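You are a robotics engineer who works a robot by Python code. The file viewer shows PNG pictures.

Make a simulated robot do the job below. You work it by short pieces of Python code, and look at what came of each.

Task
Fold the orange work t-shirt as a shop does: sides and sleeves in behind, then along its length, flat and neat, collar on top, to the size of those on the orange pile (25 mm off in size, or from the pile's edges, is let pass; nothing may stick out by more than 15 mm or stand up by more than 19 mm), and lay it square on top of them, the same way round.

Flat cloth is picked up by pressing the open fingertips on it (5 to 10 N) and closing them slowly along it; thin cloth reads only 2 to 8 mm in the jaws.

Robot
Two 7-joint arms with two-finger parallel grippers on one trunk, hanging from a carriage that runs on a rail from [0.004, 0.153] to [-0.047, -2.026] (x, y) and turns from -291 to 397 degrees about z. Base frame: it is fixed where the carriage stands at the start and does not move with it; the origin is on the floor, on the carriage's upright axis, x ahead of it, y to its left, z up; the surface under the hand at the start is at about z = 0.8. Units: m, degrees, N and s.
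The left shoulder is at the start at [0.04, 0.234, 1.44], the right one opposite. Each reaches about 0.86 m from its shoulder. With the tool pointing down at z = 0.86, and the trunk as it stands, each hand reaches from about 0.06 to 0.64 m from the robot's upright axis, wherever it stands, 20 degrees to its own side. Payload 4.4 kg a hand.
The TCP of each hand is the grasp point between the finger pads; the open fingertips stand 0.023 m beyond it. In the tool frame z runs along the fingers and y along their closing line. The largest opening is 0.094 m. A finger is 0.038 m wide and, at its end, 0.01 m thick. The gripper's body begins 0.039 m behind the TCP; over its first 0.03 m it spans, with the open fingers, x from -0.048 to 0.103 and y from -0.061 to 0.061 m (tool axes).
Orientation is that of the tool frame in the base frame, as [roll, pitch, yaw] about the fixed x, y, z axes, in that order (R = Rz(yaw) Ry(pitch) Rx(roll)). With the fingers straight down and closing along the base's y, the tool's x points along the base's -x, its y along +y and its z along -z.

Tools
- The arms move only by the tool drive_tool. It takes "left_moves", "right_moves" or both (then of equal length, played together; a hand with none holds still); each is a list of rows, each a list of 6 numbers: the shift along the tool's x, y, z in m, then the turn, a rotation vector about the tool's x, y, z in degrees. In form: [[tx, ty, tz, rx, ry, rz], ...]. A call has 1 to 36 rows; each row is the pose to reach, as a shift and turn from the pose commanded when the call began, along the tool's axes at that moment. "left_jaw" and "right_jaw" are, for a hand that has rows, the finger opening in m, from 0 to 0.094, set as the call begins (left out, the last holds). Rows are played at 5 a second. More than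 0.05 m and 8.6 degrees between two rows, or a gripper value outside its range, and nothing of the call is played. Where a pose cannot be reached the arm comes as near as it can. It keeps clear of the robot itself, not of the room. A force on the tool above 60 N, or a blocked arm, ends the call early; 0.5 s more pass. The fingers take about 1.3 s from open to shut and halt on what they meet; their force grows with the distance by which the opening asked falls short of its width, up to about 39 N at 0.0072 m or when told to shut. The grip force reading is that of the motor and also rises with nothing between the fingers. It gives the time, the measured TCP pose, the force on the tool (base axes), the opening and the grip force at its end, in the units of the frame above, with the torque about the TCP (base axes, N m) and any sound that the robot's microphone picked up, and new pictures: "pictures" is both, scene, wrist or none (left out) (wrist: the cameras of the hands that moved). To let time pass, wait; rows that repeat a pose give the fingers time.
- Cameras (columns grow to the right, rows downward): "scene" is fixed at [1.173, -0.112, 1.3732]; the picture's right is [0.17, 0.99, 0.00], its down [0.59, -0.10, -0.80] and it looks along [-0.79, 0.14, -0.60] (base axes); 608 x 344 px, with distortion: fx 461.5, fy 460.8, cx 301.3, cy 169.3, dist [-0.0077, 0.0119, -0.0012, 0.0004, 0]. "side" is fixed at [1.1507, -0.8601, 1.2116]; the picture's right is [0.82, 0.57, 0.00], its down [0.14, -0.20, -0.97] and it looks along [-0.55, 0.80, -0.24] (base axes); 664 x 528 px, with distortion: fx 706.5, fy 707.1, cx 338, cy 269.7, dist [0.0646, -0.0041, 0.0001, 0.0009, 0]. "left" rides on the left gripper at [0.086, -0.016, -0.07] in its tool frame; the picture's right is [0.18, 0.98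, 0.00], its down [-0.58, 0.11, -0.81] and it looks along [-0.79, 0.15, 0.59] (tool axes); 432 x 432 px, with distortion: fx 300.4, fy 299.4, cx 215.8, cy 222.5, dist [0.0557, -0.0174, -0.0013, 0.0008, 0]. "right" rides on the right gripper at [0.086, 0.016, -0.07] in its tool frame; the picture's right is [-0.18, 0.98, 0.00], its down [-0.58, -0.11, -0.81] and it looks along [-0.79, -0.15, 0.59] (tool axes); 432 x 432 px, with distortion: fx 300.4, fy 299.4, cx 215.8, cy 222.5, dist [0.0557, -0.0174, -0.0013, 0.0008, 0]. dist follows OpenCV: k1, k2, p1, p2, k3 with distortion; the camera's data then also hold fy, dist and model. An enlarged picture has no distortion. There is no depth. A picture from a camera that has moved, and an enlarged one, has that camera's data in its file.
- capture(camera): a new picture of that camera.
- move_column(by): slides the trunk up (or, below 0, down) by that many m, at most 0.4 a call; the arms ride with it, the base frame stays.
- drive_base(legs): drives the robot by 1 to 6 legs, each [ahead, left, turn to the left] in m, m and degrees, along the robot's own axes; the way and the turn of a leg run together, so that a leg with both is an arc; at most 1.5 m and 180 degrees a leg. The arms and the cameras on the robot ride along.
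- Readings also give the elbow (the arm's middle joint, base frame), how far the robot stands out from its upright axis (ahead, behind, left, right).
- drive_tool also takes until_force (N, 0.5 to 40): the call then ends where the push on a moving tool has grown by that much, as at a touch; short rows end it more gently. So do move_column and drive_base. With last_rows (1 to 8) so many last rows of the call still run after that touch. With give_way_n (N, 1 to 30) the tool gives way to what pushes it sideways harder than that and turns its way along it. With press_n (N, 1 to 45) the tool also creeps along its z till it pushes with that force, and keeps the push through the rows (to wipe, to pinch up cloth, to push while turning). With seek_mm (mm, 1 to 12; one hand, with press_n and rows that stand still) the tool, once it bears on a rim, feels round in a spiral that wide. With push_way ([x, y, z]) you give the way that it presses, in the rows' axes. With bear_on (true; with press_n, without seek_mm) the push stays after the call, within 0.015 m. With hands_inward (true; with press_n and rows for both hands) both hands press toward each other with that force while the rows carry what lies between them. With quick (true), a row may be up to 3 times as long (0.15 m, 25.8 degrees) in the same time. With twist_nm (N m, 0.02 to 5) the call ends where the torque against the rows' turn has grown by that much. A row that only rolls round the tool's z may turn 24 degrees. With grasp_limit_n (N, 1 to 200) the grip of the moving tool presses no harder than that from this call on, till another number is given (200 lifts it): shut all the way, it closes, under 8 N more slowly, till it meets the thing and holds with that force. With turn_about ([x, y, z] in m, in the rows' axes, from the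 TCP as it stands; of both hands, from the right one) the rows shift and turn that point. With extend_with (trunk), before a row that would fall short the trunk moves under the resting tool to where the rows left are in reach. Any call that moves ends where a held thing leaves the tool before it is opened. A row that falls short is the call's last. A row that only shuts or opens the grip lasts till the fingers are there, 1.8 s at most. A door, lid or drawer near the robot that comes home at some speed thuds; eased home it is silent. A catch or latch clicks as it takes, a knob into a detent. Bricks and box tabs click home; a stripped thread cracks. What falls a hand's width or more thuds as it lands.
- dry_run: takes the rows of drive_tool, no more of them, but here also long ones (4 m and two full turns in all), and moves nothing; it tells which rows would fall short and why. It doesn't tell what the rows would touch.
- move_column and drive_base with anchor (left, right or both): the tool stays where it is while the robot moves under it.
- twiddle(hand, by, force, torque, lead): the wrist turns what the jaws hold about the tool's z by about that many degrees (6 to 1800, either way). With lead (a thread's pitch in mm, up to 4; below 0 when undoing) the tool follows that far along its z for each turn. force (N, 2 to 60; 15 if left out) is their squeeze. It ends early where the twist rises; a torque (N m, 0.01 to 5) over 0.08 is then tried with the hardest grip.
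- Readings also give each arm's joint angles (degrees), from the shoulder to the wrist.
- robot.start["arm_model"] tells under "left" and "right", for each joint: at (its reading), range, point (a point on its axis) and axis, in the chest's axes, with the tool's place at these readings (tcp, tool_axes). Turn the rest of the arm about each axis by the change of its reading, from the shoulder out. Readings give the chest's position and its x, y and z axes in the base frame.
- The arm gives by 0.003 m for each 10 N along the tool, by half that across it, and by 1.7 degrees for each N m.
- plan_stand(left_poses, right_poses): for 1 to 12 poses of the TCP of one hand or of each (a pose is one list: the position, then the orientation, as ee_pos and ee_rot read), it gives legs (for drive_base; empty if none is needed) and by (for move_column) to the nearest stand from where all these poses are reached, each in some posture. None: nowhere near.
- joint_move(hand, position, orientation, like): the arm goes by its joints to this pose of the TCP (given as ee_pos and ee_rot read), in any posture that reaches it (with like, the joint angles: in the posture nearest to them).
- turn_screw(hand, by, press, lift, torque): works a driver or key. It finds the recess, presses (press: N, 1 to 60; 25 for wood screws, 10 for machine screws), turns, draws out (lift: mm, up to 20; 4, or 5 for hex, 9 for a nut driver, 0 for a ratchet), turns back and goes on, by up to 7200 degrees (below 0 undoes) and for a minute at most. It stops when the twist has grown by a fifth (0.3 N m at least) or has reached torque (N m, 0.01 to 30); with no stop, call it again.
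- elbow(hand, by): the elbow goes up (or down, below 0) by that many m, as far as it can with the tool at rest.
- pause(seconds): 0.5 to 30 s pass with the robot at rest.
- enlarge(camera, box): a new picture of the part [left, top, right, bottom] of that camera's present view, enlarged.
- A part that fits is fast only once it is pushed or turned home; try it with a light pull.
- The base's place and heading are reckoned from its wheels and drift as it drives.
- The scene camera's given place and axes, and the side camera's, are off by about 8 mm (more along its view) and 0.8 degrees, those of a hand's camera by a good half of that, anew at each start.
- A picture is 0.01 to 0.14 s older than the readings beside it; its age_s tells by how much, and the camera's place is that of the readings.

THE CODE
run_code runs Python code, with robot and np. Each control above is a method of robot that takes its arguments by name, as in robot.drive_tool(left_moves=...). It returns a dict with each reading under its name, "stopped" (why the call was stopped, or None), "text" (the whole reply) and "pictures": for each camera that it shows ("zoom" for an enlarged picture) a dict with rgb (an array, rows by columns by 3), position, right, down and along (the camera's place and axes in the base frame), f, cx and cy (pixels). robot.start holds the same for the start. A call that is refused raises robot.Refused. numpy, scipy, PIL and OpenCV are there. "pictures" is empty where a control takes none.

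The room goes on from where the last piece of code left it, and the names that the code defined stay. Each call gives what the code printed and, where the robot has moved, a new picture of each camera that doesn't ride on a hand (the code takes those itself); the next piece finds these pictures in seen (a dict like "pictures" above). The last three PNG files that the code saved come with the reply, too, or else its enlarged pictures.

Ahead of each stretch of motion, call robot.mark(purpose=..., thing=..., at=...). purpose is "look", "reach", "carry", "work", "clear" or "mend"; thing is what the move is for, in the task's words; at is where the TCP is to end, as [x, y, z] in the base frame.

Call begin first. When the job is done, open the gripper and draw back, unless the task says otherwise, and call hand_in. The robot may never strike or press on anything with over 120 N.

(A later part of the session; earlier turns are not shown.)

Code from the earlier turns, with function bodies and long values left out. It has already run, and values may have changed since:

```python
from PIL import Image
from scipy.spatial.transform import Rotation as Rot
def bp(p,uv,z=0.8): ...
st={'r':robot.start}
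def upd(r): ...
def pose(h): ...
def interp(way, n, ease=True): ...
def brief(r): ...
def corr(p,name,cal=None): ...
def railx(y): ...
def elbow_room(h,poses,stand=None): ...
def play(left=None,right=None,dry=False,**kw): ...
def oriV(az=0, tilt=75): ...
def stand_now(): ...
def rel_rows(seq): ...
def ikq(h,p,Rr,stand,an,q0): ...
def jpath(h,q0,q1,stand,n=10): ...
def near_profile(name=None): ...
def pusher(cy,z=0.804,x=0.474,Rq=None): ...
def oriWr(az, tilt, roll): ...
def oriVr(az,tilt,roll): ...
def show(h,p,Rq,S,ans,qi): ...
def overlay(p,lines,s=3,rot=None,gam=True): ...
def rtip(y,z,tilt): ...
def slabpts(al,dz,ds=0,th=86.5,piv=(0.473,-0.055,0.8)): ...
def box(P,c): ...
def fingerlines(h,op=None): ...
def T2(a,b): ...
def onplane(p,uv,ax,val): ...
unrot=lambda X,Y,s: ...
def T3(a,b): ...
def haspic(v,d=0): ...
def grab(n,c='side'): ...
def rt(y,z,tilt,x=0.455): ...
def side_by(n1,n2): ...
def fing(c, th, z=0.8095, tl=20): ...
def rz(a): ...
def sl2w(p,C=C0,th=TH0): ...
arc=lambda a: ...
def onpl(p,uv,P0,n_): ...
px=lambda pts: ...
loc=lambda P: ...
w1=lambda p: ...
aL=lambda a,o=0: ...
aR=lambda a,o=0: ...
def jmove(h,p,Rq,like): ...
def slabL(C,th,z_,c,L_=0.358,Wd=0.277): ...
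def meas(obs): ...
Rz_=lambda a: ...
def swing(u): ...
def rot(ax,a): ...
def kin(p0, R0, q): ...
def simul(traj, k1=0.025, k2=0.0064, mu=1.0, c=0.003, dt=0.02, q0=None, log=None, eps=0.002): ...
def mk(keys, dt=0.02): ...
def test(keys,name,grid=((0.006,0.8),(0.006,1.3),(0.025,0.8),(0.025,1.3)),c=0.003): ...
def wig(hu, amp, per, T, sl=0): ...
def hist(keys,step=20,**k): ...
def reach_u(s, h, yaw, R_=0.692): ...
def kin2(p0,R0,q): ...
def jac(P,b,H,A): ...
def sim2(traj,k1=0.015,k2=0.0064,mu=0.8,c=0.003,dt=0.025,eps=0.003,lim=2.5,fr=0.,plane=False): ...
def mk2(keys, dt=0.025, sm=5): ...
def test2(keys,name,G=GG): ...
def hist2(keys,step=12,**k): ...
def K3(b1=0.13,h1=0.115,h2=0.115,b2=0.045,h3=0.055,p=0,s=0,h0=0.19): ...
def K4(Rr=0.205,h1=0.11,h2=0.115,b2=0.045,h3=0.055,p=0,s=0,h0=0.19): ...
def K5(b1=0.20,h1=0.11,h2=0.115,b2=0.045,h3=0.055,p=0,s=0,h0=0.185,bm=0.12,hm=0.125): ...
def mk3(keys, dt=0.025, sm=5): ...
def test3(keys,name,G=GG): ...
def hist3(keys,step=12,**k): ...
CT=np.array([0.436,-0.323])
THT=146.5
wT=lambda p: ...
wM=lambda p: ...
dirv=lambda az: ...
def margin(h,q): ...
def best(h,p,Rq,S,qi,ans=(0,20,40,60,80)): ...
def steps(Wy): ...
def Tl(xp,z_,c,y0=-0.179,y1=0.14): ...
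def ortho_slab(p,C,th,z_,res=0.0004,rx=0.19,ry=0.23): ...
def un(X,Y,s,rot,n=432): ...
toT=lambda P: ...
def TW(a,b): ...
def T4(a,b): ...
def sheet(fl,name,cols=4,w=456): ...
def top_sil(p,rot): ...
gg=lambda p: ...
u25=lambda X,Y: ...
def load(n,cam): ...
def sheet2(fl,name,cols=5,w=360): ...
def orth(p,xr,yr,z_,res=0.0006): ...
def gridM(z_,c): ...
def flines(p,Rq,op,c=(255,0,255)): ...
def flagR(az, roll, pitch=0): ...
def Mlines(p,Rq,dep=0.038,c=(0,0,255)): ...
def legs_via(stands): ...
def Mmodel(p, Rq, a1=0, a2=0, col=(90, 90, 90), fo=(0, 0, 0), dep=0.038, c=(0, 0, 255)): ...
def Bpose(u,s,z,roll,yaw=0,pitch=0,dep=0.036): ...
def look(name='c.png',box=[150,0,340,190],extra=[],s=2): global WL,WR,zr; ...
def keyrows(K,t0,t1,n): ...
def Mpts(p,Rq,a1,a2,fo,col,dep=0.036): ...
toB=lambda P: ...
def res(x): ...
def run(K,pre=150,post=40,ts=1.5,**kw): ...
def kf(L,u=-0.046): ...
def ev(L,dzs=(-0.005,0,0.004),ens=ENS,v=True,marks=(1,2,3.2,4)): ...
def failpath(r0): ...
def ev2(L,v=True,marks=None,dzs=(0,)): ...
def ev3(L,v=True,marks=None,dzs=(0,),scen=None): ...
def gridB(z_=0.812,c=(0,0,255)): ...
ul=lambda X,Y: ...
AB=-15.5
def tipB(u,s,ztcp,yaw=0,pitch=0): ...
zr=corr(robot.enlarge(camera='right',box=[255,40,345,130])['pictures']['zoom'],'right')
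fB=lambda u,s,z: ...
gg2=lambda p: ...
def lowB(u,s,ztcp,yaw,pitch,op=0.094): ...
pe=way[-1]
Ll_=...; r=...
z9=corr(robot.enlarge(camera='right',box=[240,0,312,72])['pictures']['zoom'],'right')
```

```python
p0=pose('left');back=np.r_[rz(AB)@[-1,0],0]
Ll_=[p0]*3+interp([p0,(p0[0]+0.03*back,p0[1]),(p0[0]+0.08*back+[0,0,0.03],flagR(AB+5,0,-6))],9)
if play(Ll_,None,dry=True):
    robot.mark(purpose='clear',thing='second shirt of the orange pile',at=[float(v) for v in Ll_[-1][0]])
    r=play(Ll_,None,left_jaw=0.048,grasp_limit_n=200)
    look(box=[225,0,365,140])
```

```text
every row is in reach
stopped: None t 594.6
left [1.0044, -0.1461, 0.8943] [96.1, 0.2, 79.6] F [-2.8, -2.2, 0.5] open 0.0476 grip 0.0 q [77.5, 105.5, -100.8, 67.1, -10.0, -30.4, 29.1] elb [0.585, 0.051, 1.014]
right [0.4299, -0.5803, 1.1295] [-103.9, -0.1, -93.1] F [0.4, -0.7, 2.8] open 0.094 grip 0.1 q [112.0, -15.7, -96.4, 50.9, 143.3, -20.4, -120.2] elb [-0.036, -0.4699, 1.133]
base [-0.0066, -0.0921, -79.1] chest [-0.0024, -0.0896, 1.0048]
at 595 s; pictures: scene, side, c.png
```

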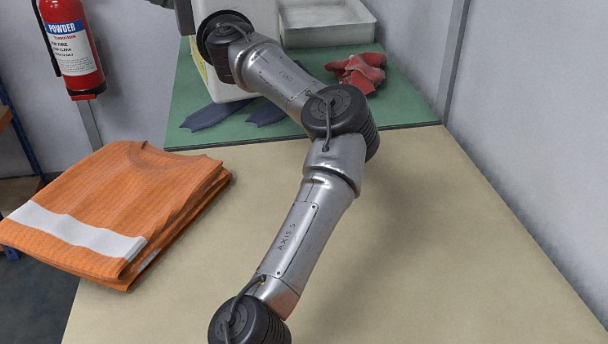

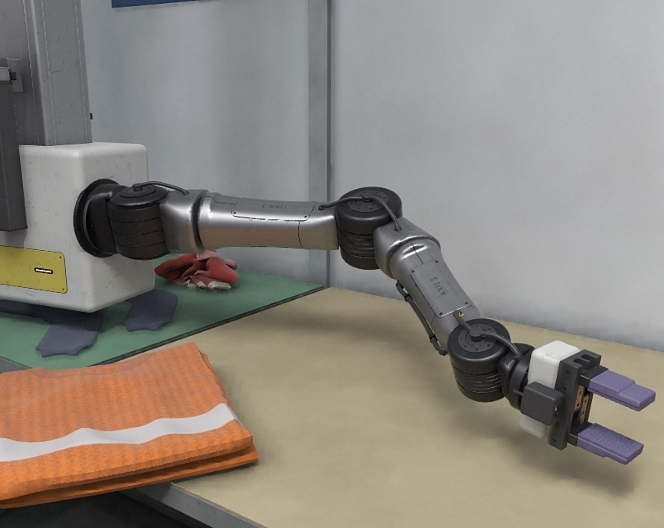

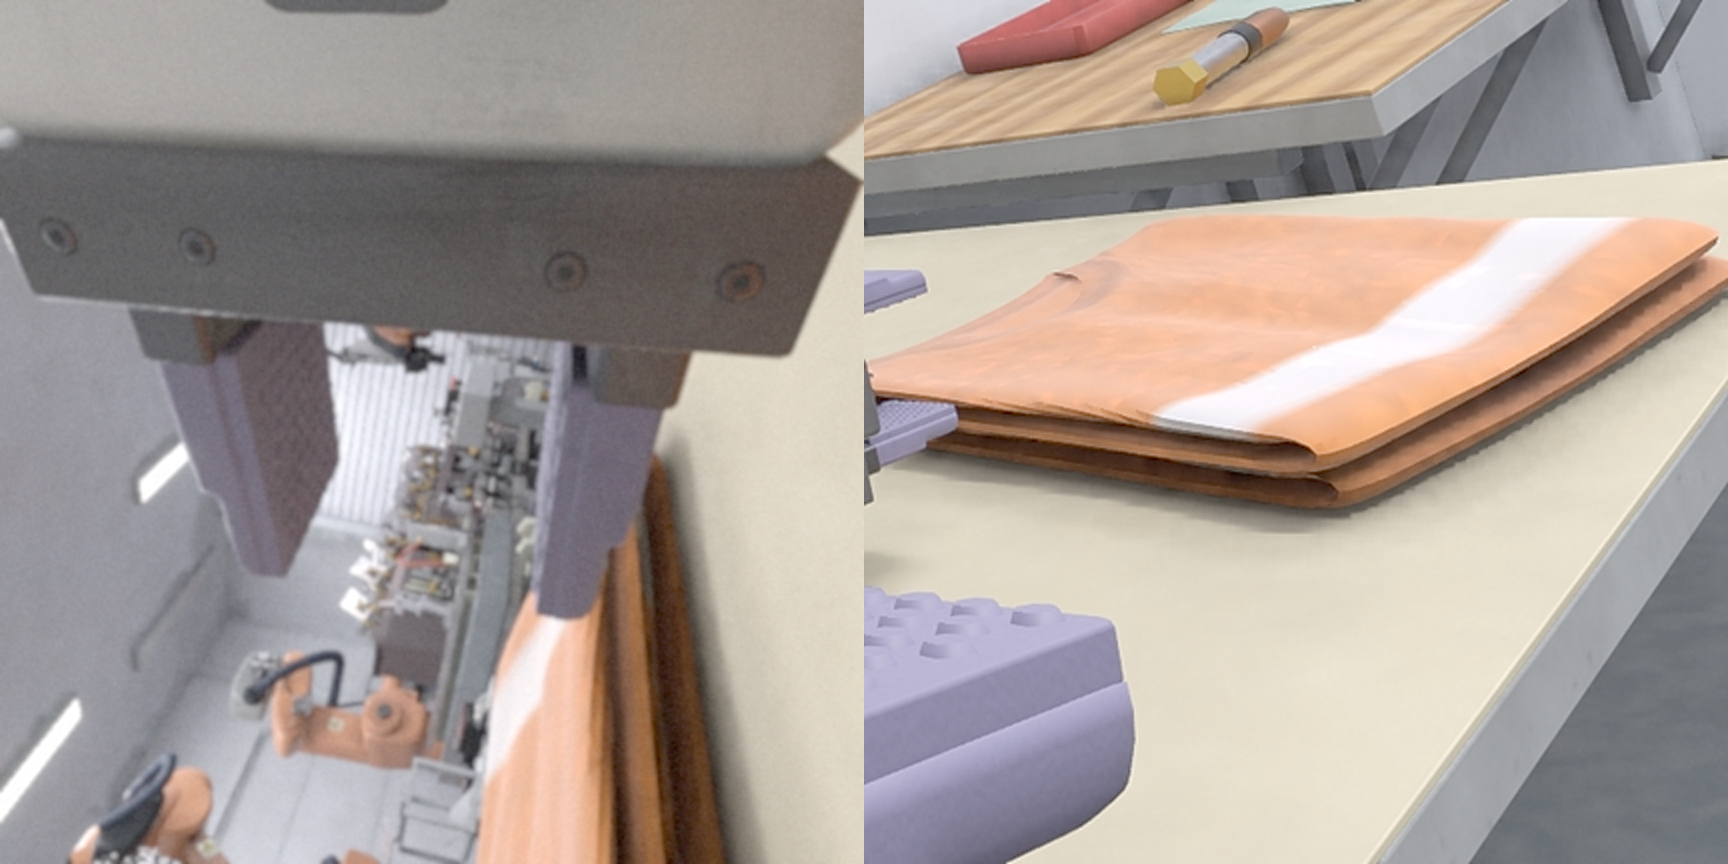

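```python
zr=corr(robot.enlarge(camera='right',box=[255,40,345,130])['pictures']['zoom'],'right');Image.fromarray(overlay(zr,[],3,-1)).save('a.png')
z1=robot.enlarge(camera='scene',box=[0,125,250,305])['pictures']['zoom'];c1=corr(z1,'scene')
Image.fromarray(overlay(c1,slabL(CT,THT,0.8133,(0,0,255)),2.5)).save('b.png')
```

```text
at 595 s; pictures: a.png, b.png
```

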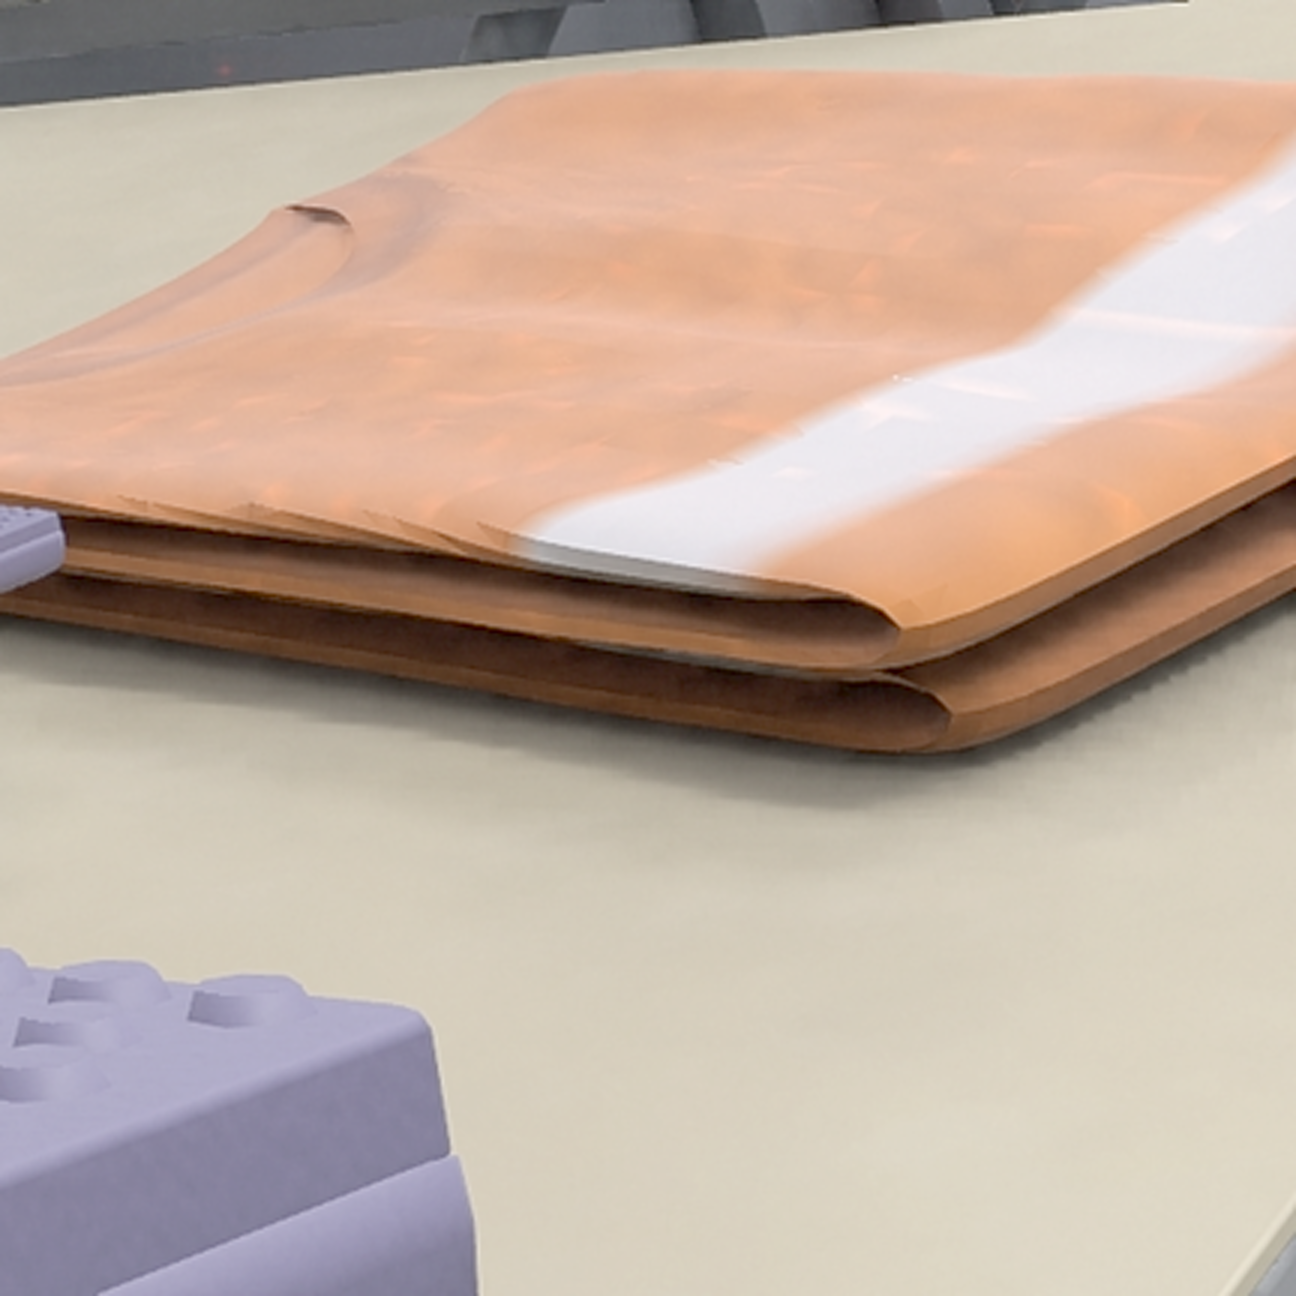

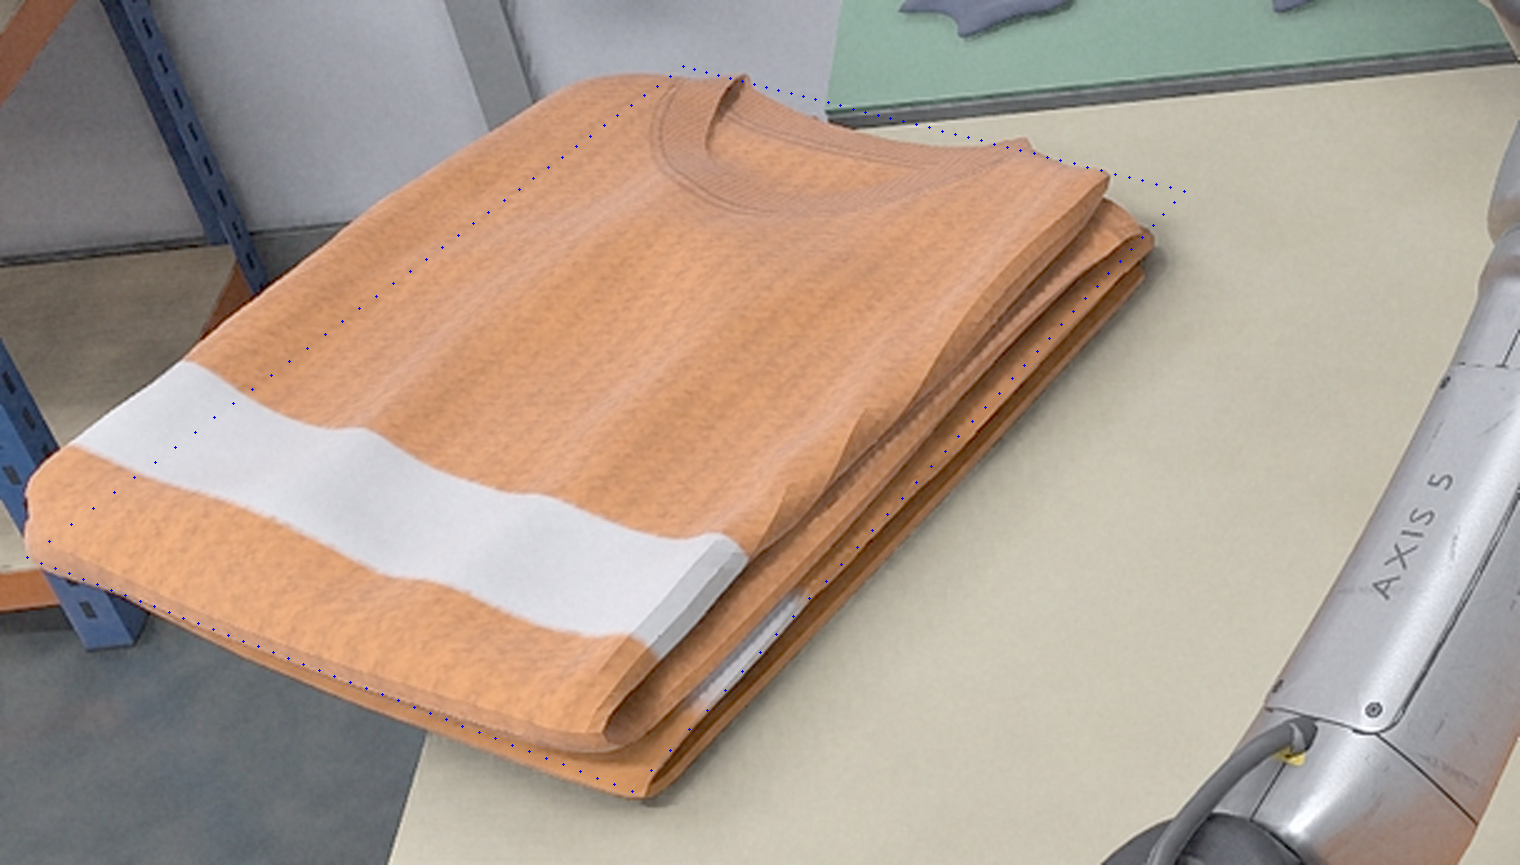

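```python
for nm,P_,z_ in(('M apex',(903,630),0.8305),('B apex',(953,713),0.8118),('M low',(400,608),0.8197),('B low',(400,675),0.801),('M low',(100,572),0.8197),('B low',(50,622),0.801)): print(nm,toB(bp(zr,un(*P_,3,-1),z_)[0]))
R0d=Rot.from_matrix(np.diag([-1.,1,-1]))
def downR(azy,lean=0): # closing line along azimuth azy; lean>0: the finger on the +azy side is lower
    return Rot.from_euler('z',azy,degrees=True)*Rot.from_euler('y',lean,degrees=True)*Rot.from_euler('z',-90,degrees=True)*R0d
print(downR(0,10).as_matrix().round(2))
XA=THT-90
S0=stand_now();S1=(S0[0],S0[1],1.28);S2=(-0.80,12,1.28)
pPre=(np.array([0.50,-0.22,1.02]),downR(XA-20,-15))
c2w=lambda S,a,l,z:np.r_[np.array([railx(S[0]),S[0]])+rz(S[1])@[a,l],S[2]+z]
pRk=(c2w(S1,0.50,-0.17,-0.12),oriV(S1[1]+70,80))
pPinch=(np.r_[wT((0.12,0.06)),0.843],downR(XA,8))
seqL=[(S1,(pose('left')[0]+[0,0,0.275],pose('left')[1])),(S1,(np.array([0.75,-0.2,1.12]),downR(10,-50))),(S1,pPre)]+[((a,b,1.28),pPre) for a,b in((-0.2,-53),(-0.31,-27),(-0.42,0),(-0.6,6),(-0.8,12))]+[(S2,pPinch)]
S3=(-0.80,12,1.22)
seqL+=[(S3,(np.r_[wT((0.0,0.06)),0.98],downR(XA,-20))),(S3,(np.r_[wT((-0.22,0.05)),0.92],flagR(XA,0,-25))),(S3,(np.r_[wT((-0.20,0.08)),0.85],flagR(XA,0,0))),(S3,(np.r_[wT((-0.12,0.0)),0.82],flagR(XA,0,0)))]
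play(rel_rows(seqL),None,dry=True)
for s_,ps in seqL: print(np.round(s_,2),ps[0].round(3),elbow_room('left',[ps],s_))
```

```text
M apex [ 0.017 -0.165  0.012]
B apex [ 0.026 -0.161 -0.007]
M low [ 0.019 -0.048  0.001]
B low [ 0.027 -0.033 -0.018]
M low [0.015 0.031 0.001]
B low [ 0.024  0.064 -0.018]
[[-0.    0.98 -0.17]
 [ 1.    0.   -0.  ]
 [ 0.   -0.17 -0.98]]
left hand would fall short: row 11, 12, 13 (row 11: joint 3, 6 at its end (1 is at the shoulder); short by 0.015 m and 3.0 degrees; another posture of the arm reaches the last pose; with extend_with the robot looks for a place from which the rows are in reach)
[ -0.09 -79.37   1.28] [ 1.004 -0.146  1.169] reach max 0.618, elbow y max 0.064, z min 1.064
[ -0.09 -79.37   1.28] [ 0.75 -0.2   1.12] reach max 0.418, elbow y max 0.098, z min 0.969
[ -0.09 -79.37   1.28] [ 0.5  -0.22  1.02] reach max 0.298, elbow y max 0.069, z min 0.914
[ -0.2  -53.     1.28] [ 0.5  -0.22  1.02] reach max 0.319, elbow y max 0.077, z min 0.918
[ -0.31 -27.     1.28] [ 0.5  -0.22  1.02] reach max 0.369, elbow y max 0.081, z min 0.931
[-0.42  0.    1.28] [ 0.5  -0.22  1.02] reach max 0.452, elbow y max 0.045, z min 0.959
[-0.6   6.    1.28] [ 0.5  -0.22  1.02] reach max 0.490, elbow y max -0.052, z min 0.976
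[-0.8  12.    1.28] [ 0.5  -0.22  1.02] reach max 0.596, elbow y max -0.232, z min 1.041
[-0.8  12.    1.28] [ 0.452 -0.19   0.843] reach max 0.687, elbow y max -0.292, z min 1.065
[-0.8  12.    1.22] [ 0.386 -0.29   0.98 ] reach max 0.454, elbow y max -0.199, z min 0.907
[-0.8  12.    1.22] [ 0.273 -0.479  0.92 ] reach max 0.322, elbow y max -0.282, z min 0.852
[-0.8  12.    1.22] [ 0.259 -0.446  0.85 ] reach max 0.420, elbow y max -0.294, z min 0.867
[-0.8  12.    1.22] [ 0.37  -0.423  0.82 ] reach max 0.505, elbow y max -0.317, z min 0.845
at 595 s; pictures: scene, side
```

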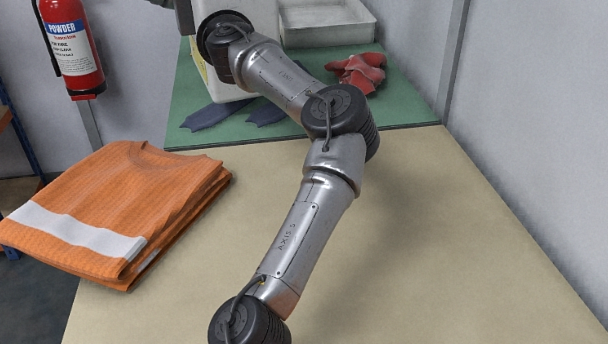

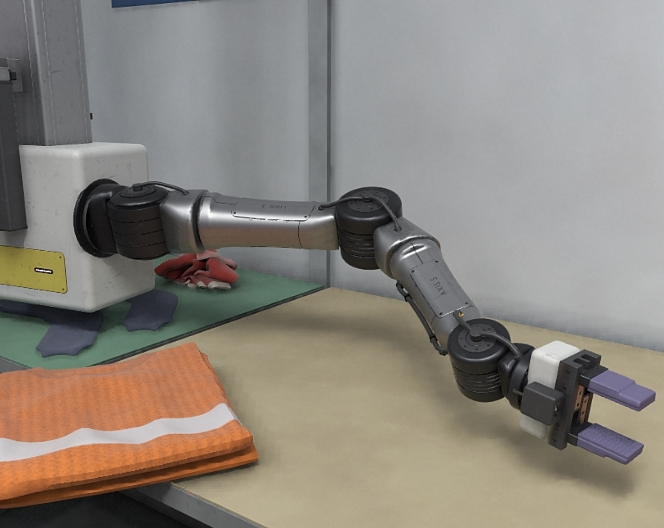

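```python
S1=(S0[0],S0[1],1.255);S2=(-0.62,10,1.255);dzc=1.255-S0[2]
pPre=(np.array([0.52,-0.21,1.0]),downR(XA-10,-10))
pRk=(c2w(S1,0.50,-0.14,-0.17),oriV(S1[1]+70,80))
pObs=(np.array([0.525,-0.593,0.851]),oriV(106,90))
up=lambda h:(pose(h)[0]+[0,0,dzc],pose(h)[1])
seqL=[(S1,up('left')),(S1,(np.array([0.76,-0.19,1.09]),downR(10,-50))),(S1,pPre)]+[((a,b,1.255),pPre) for a,b in((-0.2,-53),(-0.31,-27),(-0.42,0),(-0.62,10))]+[(S2,pPinch)]
Tk=lambda S:(c2w(S,0.50,-0.14,-0.17),oriV(S[1]+70,80))
seqR=[(S1,up('right')),(S1,(c2w(S1,0.55,0.1,-0.02),oriV(S1[1]+73,78))),(S1,pRk)]+[((a,b,1.255),Tk((a,b,1.255))) for a,b in((-0.2,-53),(-0.31,-27),(-0.42,0),(-0.62,10))]+[(S2,pObs)]
play(rel_rows(seqL),rel_rows(seqR),dry=True)
for (s_,ps),(s2,pr) in zip(seqL,seqR): print(np.round(s_,2),ps[0].round(3),elbow_room('left',[ps],s_),'|',pr[0].round(3),elbow_room('right',[pr],s_))
```

```text
every row is in reach
[ -0.09 -79.37   1.25] [ 1.004 -0.146  1.144] reach max 0.618, elbow y max 0.064, z min 1.039 | [ 0.43 -0.58  1.38] reach max 0.659, elbow y max -0.291, z min 1.225
[ -0.09 -79.37   1.25] [ 0.76 -0.19  1.09] reach max 0.425, elbow y max 0.105, z min 0.944 | [ 0.198 -0.612  1.235] reach max 0.499, elbow y max -0.281, z min 1.016
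[ -0.09 -79.37   1.25] [ 0.52 -0.21  1.  ] reach max 0.316, elbow y max 0.093, z min 0.895 | [-0.047 -0.607  1.085] reach max 0.433, elbow y max -0.323, z min 0.911
[ -0.2  -53.     1.25] [ 0.52 -0.21  1.  ] reach max 0.339, elbow y max 0.096, z min 0.901 | [ 0.185 -0.684  1.085] reach max 0.433, elbow y max -0.429, z min 0.911
[ -0.31 -27.     1.25] [ 0.52 -0.21  1.  ] reach max 0.394, elbow y max 0.090, z min 0.916 | [ 0.375 -0.662  1.085] reach max 0.433, elbow y max -0.444, z min 0.911
[-0.42  0.    1.25] [ 0.52 -0.21  1.  ] reach max 0.482, elbow y max 0.042, z min 0.951 | [ 0.491 -0.56   1.085] reach max 0.433, elbow y max -0.415, z min 0.911
[-0.62 10.    1.25] [ 0.52 -0.21  1.  ] reach max 0.546, elbow y max -0.086, z min 0.985 | [ 0.503 -0.671  1.085] reach max 0.433, elbow y max -0.560, z min 0.911
[-0.62 10.    1.25] [ 0.452 -0.19   0.843] reach max 0.582, elbow y max -0.083, z min 0.939 | [ 0.525 -0.593  0.851] reach max 0.653, elbow y max -0.664, z min 0.935
at 595 s; pictures: scene, side
```

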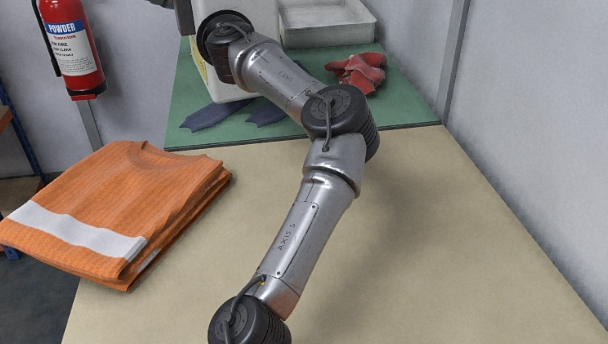

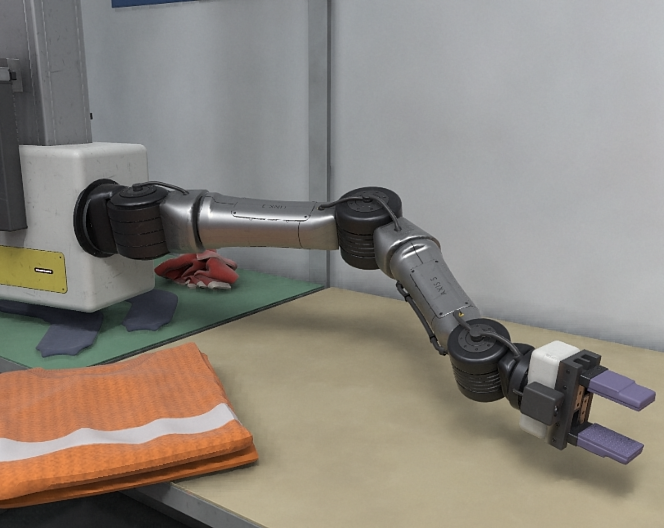

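```python
robot.mark(purpose='reach',thing='folded orange t-shirt',at=[float(v) for v in pPinch[0]])
r=upd(robot.move_column(by=float(1.255-st['r']['chest position'][2])));brief(r)
Ll_=interp([pose('left'),(np.array([0.76,-0.19,1.09]),downR(10,-50)),pPre],22)
Rr_=interp([pose('right'),(c2w(S1,0.55,0.1,-0.02),oriV(S1[1]+73,78)),pRk],22)
print(steps([pose('left')]+Ll_),steps([pose('right')]+Rr_))
if play(Ll_,Rr_,dry=True):
    r=play(Ll_,Rr_,left_jaw=0.05)
```

```text
stopped: None t 598.6
left [1.0038, -0.146, 1.1433] [96.1, 0.2, 79.6] F [-2.8, -1.7, 0.0] open 0.0476 grip 0.1 q [78.4, 105.5, -101.5, 67.2, -10.2, -30.5, 29.0] elb [0.585, 0.052, 1.263]
right [0.4299, -0.5802, 1.3788] [-103.9, -0.2, -93.0] F [0.4, -0.7, 3.1] open 0.094 grip 0.0 q [112.0, -15.7, -96.7, 50.9, 143.8, -20.3, -120.5] elb [-0.036, -0.47, 1.384]
base [-0.0066, -0.092, -79.1] chest [-0.0025, -0.0894, 1.2552]
(np.float64(0.0325), np.float64(5.67)) (np.float64(0.0328), np.float64(0.46))
every row is in reach
stopped: None t 603.4
left [0.5201, -0.2079, 0.9987] [169.8, 0.1, 136.0] F [0.4, -0.6, 0.5] open 0.0508 grip 0.1 q [76.4, 108.4, -100.6, 137.3, 70.9, -80.4, 67.4] elb [0.578, 0.068, 1.271]
right [-0.0481, -0.6051, 1.087] [-100.0, 0.0, -99.4] F [0.5, -0.2, 4.6] open 0.094 grip 0.1 q [53.0, 57.5, -67.4, 115.0, 128.2, -18.7, -150.9] elb [-0.486, -0.412, 1.13]
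base [-0.0066, -0.092, -79.1] chest [-0.0025, -0.0895, 1.256]
at 603 s; pictures: scene, side
```

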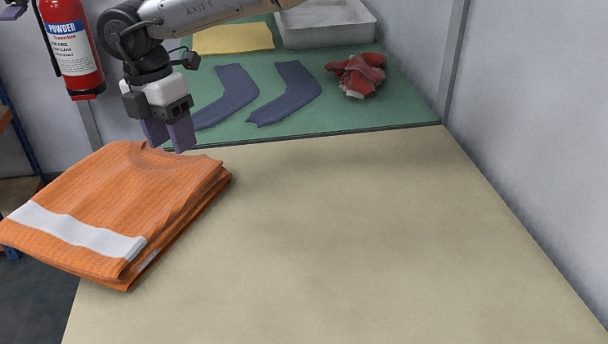

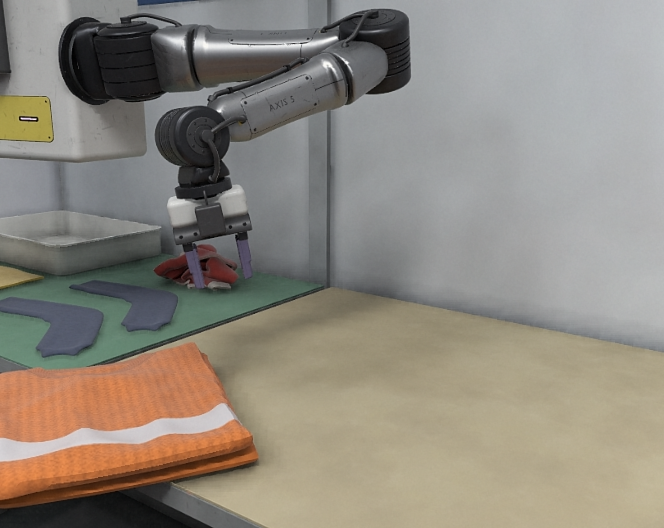

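```python
LG=legs_via([(-0.42,0),(-0.62,10)]);print(LG)
r=upd(robot.drive_base(legs=LG,anchor='left'));brief(r)
```

```text
[[0.22167084496779535, -0.2816001023782947, 79.1], [-0.02212245009877561, -0.19908354800198128, 10.0]]
stopped: None t 619.5
left [0.5188, -0.21, 0.9984] [170.0, 0.1, 136.5] F [1.6, -0.6, 1.8] open 0.0508 grip 0.3 q [83.0, 46.9, -95.2, 87.3, 75.7, -77.4, -10.8] elb [0.209, -0.094, 1.22]
right [0.5005, -0.6772, 1.0867] [-100.3, 0.3, -9.6] F [0.7, 0.2, 2.8] open 0.094 grip 0.1 q [53.4, 57.5, -67.9, 114.9, 127.9, -18.7, -150.2] elb [0.306, -1.114, 1.131]
base [-0.0128, -0.6276, 10.5] chest [-0.0149, -0.6298, 1.2564]
at 620 s; pictures: scene, side
```

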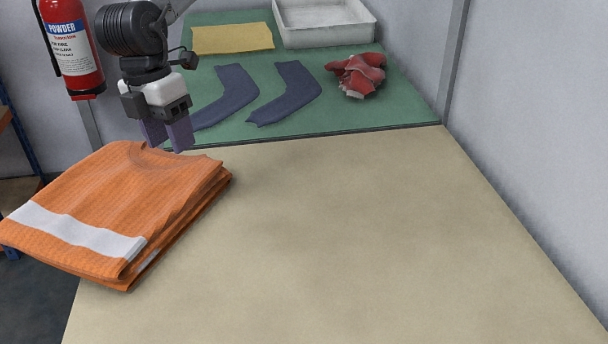

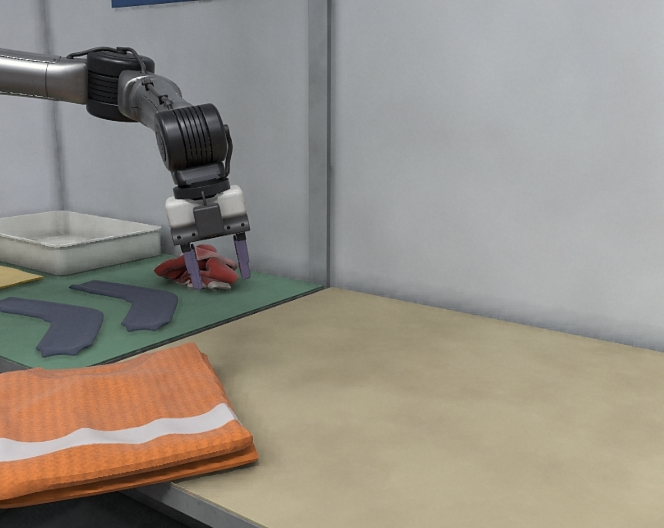

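```python
pObs=(np.array([0.525,-0.595,0.842]),oriV(106,90))
pHov=(np.r_[wT((0.122,0.06)),0.90],downR(XA,8))
Ll_=interp([pose('left'),pHov],11);Rr_=interp([pose('right'),(np.array([0.525,-0.63,0.90]),oriV(100,88)),pObs],11)
print(steps([pose('left')]+Ll_),steps([pose('right')]+Rr_))
if play(Ll_,Rr_,dry=True):
    robot.mark(purpose='reach',thing='folded orange t-shirt',at=[float(v) for v in pHov[0]])
    r=play(Ll_,Rr_)
    WL=robot.capture(camera='left')['pictures']['left'];z2=corr(robot.enlarge(camera='right',box=[150,0,310,160])['pictures']['zoom'],'right')
    Image.fromarray(np.hstack([overlay(corr(WL,'left'),slabL(CT,THT,0.8133,(0,0,255)),2,2),overlay(z2,slabL(CT,THT,0.8133,(0,0,255)),2,-1)])).save('c.png')
```

```text
(np.float64(0.014), np.float64(2.4)) (np.float64(0.0305), np.float64(3.34))
right hand would fall short: row 8, 9, 10, 11 (row 8: joint 7 at its end (1 is at the shoulder); short by 0.027 m and 3.0 degrees; another posture of the arm reaches the last pose; with extend_with the robot looks for a place from which the rows are in reach)
at 620 s; pictures: scene, side
```

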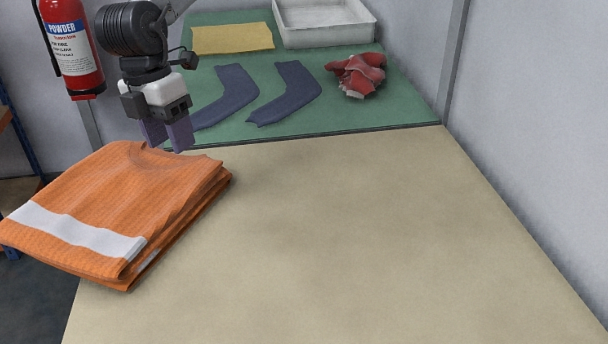

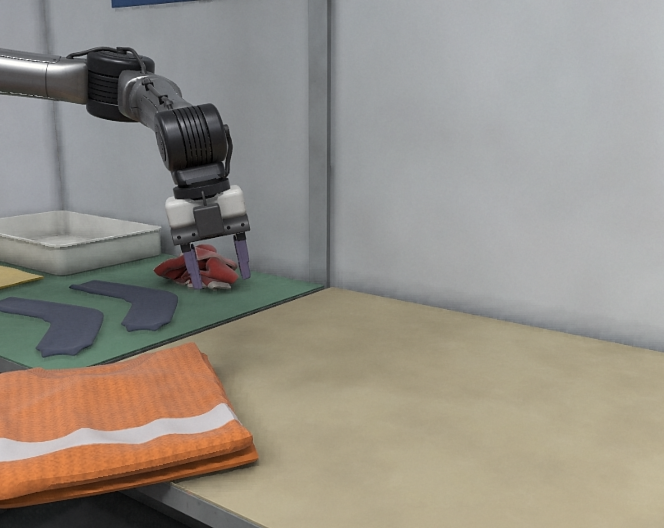

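```python
S=stand_now();pI=(np.array([0.535,-0.64,0.90]),oriV(105,89))
show('right',*pI,S,(20,50,80),[60,30,-110,70,60,50,-65])
```

```text
  an 20 [ 26.  12. -14.  66. -75.  87.  -1.] elbow [ 0.265 -0.887  0.938] err 0.0
  an 50 [ 33.  25. -42.  66. -48.  72.  -9.] elbow [ 0.299 -0.952  0.978] err 0.0
  an 80 [ 48.  33. -75.  66. -18.  63. -25.] elbow [ 0.346 -0.983  1.041] err 0.0
at 620 s; pictures: none, as the robot has not moved
```

```python
q0=st['r']['right_joint angles'];q1=ikq('right',*pI,S,105,[60,30,-110,70,20,60,-45]);print(q1.round(0));jpath('right',q0,q1,S,8)
# rows alternative: pass the wrist singularity on its other side
for mid in [(np.array([0.50,-0.66,1.02]),oriV(105,70)),(np.array([0.50,-0.66,1.02]),oriV(105,100)),(np.array([0.52,-0.66,0.98]),oriV(110,105)),(np.array([0.55,-0.66,1.0]),oriV(80,105))]:
    play(None,interp([pose('right'),mid,(np.array([0.525,-0.63,0.90]),oriV(104,90)),pObs],16),dry=True)
```

```text
[  63.   33. -105.   66.   10.   62.  -41.]
0.0 tcp [ 0.501 -0.677  1.087] elbow [ 0.306 -1.115  1.131] wrist [ 0.474 -0.834  1.115] cam [ 0.596 -0.773  1.1  ]
0.1 tcp [ 0.55  -0.677  1.053] elbow [ 0.318 -1.099  1.124] wrist [ 0.493 -0.825  1.084] cam [ 0.625 -0.79   1.068]
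0.2 tcp [ 0.588 -0.678  1.029] elbow [ 0.33  -1.083  1.117] wrist [ 0.509 -0.817  1.052] cam [ 0.645 -0.801  1.042]
0.4 tcp [ 0.612 -0.675  1.012] elbow [ 0.341 -1.066  1.112] wrist [ 0.522 -0.81   1.021] cam [ 0.659 -0.802  1.02 ]
0.5 tcp [ 0.621 -0.667  0.999] elbow [ 0.351 -1.049  1.107] wrist [ 0.534 -0.804  0.991] cam [ 0.671 -0.793  1.002]
0.6 tcp [ 0.614 -0.655  0.985] elbow [ 0.361 -1.031  1.104] wrist [ 0.545 -0.799  0.964] cam [ 0.678 -0.775  0.984]
0.8 tcp [ 0.595 -0.642  0.965] elbow [ 0.37  -1.013  1.101] wrist [ 0.555 -0.797  0.94 ] cam [ 0.681 -0.747  0.963]
0.9 tcp [ 0.567 -0.635  0.936] elbow [ 0.378 -0.994  1.099] wrist [ 0.566 -0.796  0.919] cam [ 0.676 -0.716  0.937]
1.0 tcp [ 0.535 -0.64   0.9  ] elbow [ 0.386 -0.975  1.099] wrist [ 0.577 -0.796  0.903] cam [ 0.662 -0.689  0.901]
right hand would fall short: row 12, 13, 14, 15, 16 (row 12: joint 7 at its end (1 is at the shoulder); short by 0.024 m and 4.0 degrees; another posture of the arm reaches the last pose; with extend_with the robot looks for a place from which the rows are in reach)
right hand would fall short: row 11, 12, 13, 14, 15, 16 (row 11: joint 7 at its end (1 is at the shoulder); short by 0.005 m and 0.0 degrees; another posture of the arm reaches the last pose; with extend_with the robot looks for a place from which the rows are in reach)
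right hand would fall short: row 11, 12, 13, 14, 15, 16 (row 11: joint 7 at its end (1 is at the shoulder); short by 0.016 m and 3.0 degrees; another posture of the arm reaches the last pose; with extend_with the robot looks for a place from which the rows are in reach)
right hand would fall short: row 10, 11, 12, 13, 14, 15, 16 (row 10: joint 7 at its end (1 is at the shoulder); short by 0.009 m and 3.0 degrees; another posture of the arm reaches the last pose; with extend_with the robot looks for a place from which the rows are in reach)
at 620 s; pictures: scene, side
```

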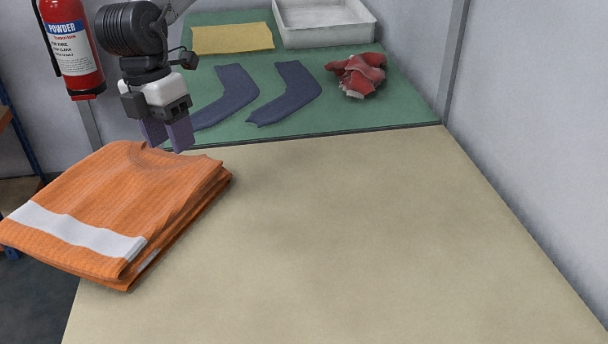

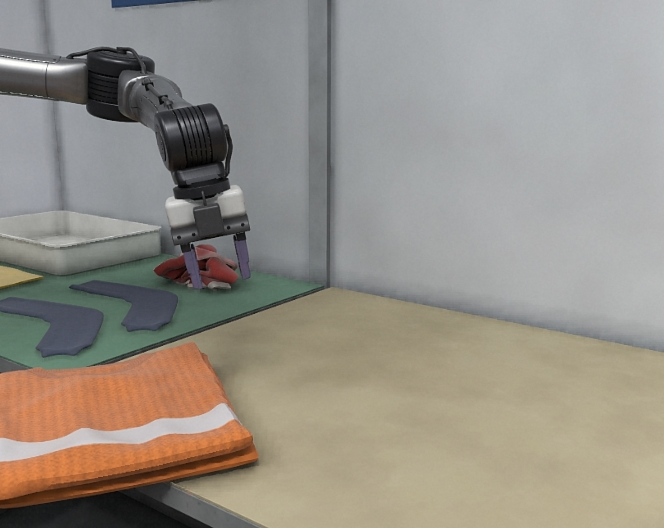

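```python
robot.mark(purpose='look',thing='near edge of the folded orange t-shirt',at=[float(v) for v in pObs[0]])
r=jmove('right',*pI,q1)
Ll_=interp([pose('left'),pHov],8);Rr_=interp([pose('right'),pObs],8)
print(steps([pose('left')]+Ll_),steps([pose('right')]+Rr_))
if play(Ll_,Rr_,dry=True):
    robot.mark(purpose='reach',thing='folded orange t-shirt',at=[float(v) for v in pHov[0]])
    r=play(Ll_,Rr_)
    WL=robot.capture(camera='left')['pictures']['left'];z2=corr(robot.enlarge(camera='right',box=[150,0,310,160])['pictures']['zoom'],'right')
    Image.fromarray(np.hstack([overlay(corr(WL,'left'),slabL(CT,THT,0.8133,(0,0,255)),2,2),overlay(z2,slabL(CT,THT,0.8133,(0,0,255)),2,-1)])).save('c.png')
```

```text
stopped: None t 623.0
left [0.5189, -0.21, 0.9985] [170.0, 0.1, 136.5] F [2.2, -0.4, 0.8] open 0.0508 grip 0.0 q [83.0, 46.9, -95.2, 87.3, 75.7, -77.4, -10.8] elb [0.209, -0.094, 1.22]
right [0.535, -0.6395, 0.8997] [-91.0, 0.0, 15.1] F [2.7, 0.6, 0.9] open 0.094 grip 0.1 q [61.2, 33.0, -101.7, 65.3, 7.2, 61.8, -39.2] elb [0.381, -0.977, 1.092]
base [-0.0128, -0.6277, 10.5] chest [-0.0147, -0.6298, 1.2565]
(np.float64(0.019), np.float64(3.25)) (np.float64(0.0116), np.float64(0.21))
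every row is in reach
stopped: None t 625.1
left [0.454, -0.188, 0.9] [-172.1, -0.1, 146.7] F [0.7, -1.2, 0.6] open 0.0508 grip 0.0 q [70.9, 51.5, -92.7, 82.8, 88.1, -72.9, -13.0] elb [0.172, -0.079, 1.171]
right [0.5251, -0.5953, 0.8423] [-90.2, 0.0, 16.0] F [2.8, 1.5, 0.6] open 0.094 grip 0.0 q [55.2, 22.5, -100.4, 51.0, 6.4, 66.2, -42.0] elb [0.374, -0.914, 1.048]
base [-0.0128, -0.6276, 10.5] chest [-0.0146, -0.6298, 1.2566]
at 625 s; pictures: scene, side, c.png
```

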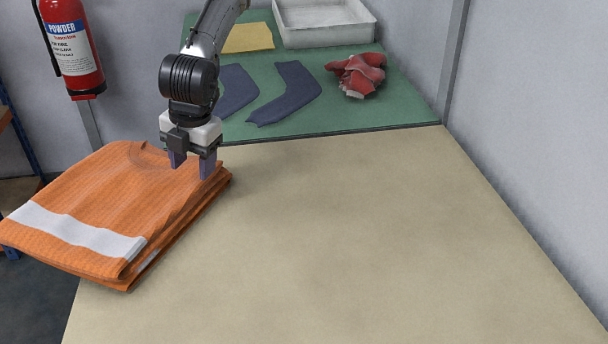

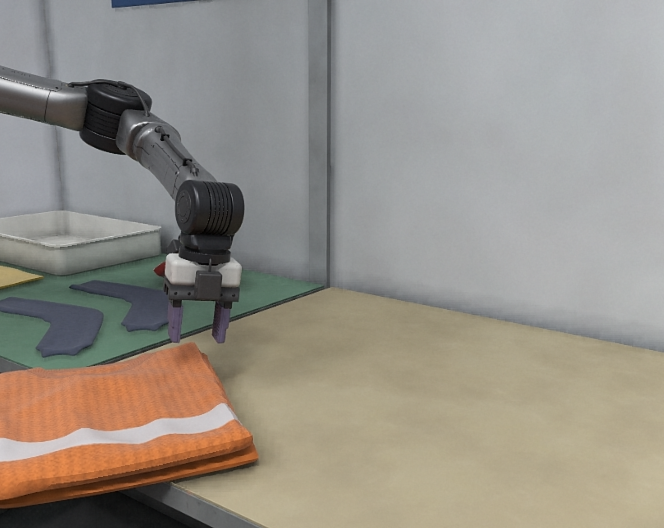

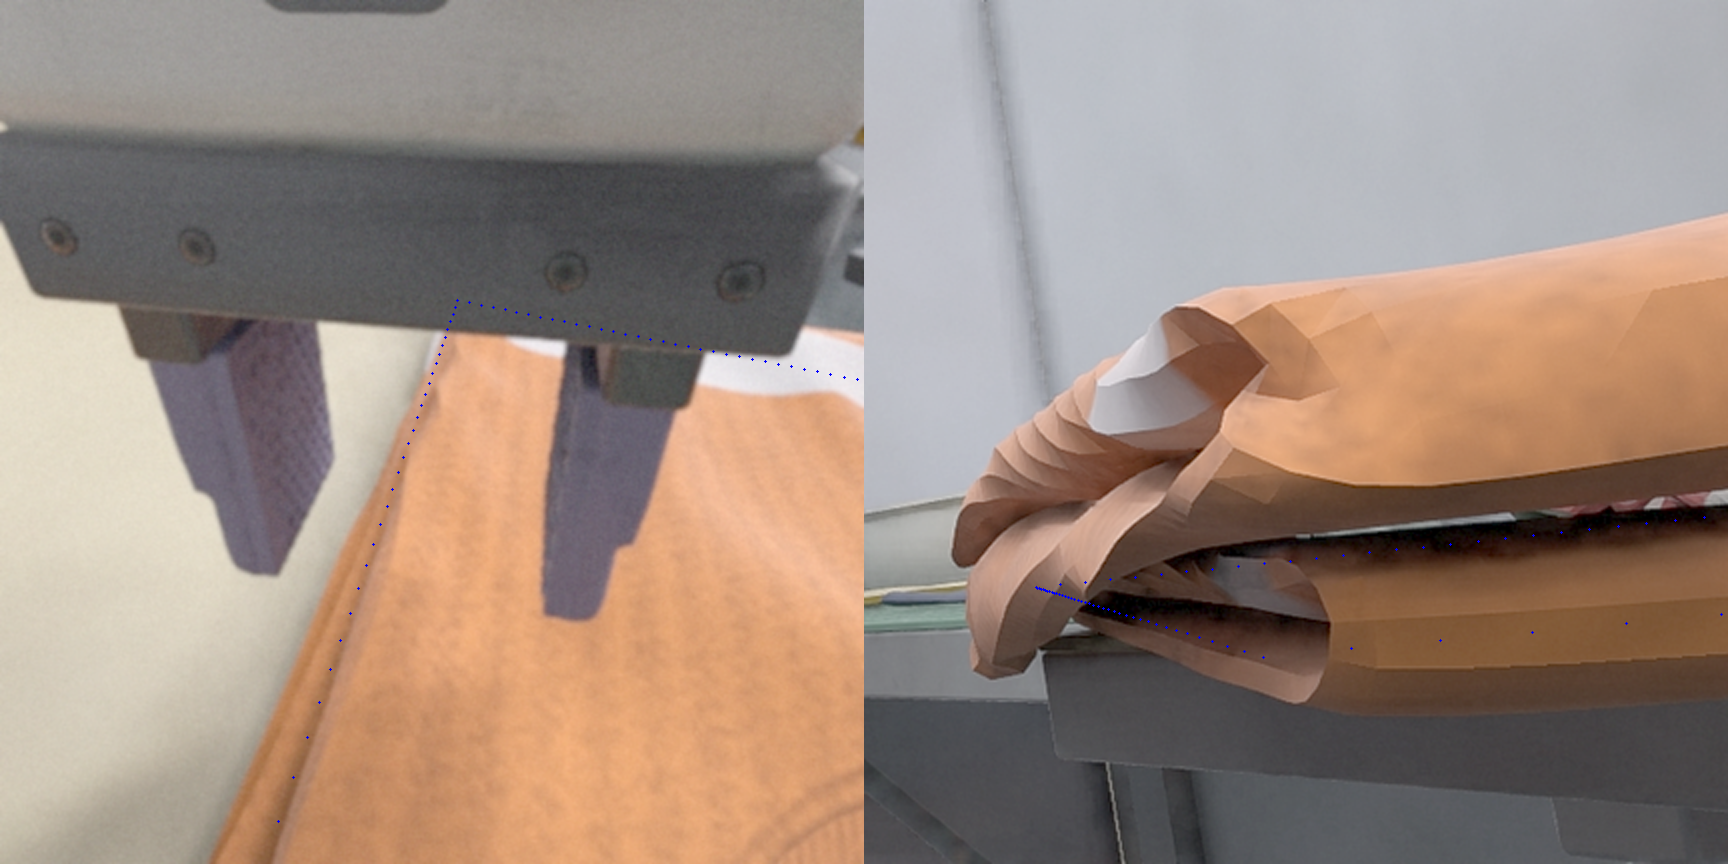

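```python
zl=corr(robot.enlarge(camera='left',box=[180,0,380,270])['pictures']['zoom'],'left')
fT=lambda x,y,z:np.r_[wT((x,y)),z]
L=[(fT(0.14,-0.18,0.812),fT(0.14,0.18,0.812),(0,0,255)),(fT(0.13,-0.18,0.824),fT(0.13,0.18,0.824),(0,255,0)),(fT(0.12,-0.18,0.835),fT(0.12,0.18,0.835),(255,0,0))]+[(fT(0.08,y,0.82),fT(0.16,y,0.82),(255,255,255)) for y in(0,0.06)]
Image.fromarray(overlay(zl,L+fingerlines('left'),3,2)).save('a.png')
z1=corr(robot.enlarge(camera='scene',box=[130,130,260,250])['pictures']['zoom'],'scene');Image.fromarray(overlay(z1,L+fingerlines('left'),2.5)).save('b.png')
```

```text
at 625 s; pictures: a.png, b.png
```

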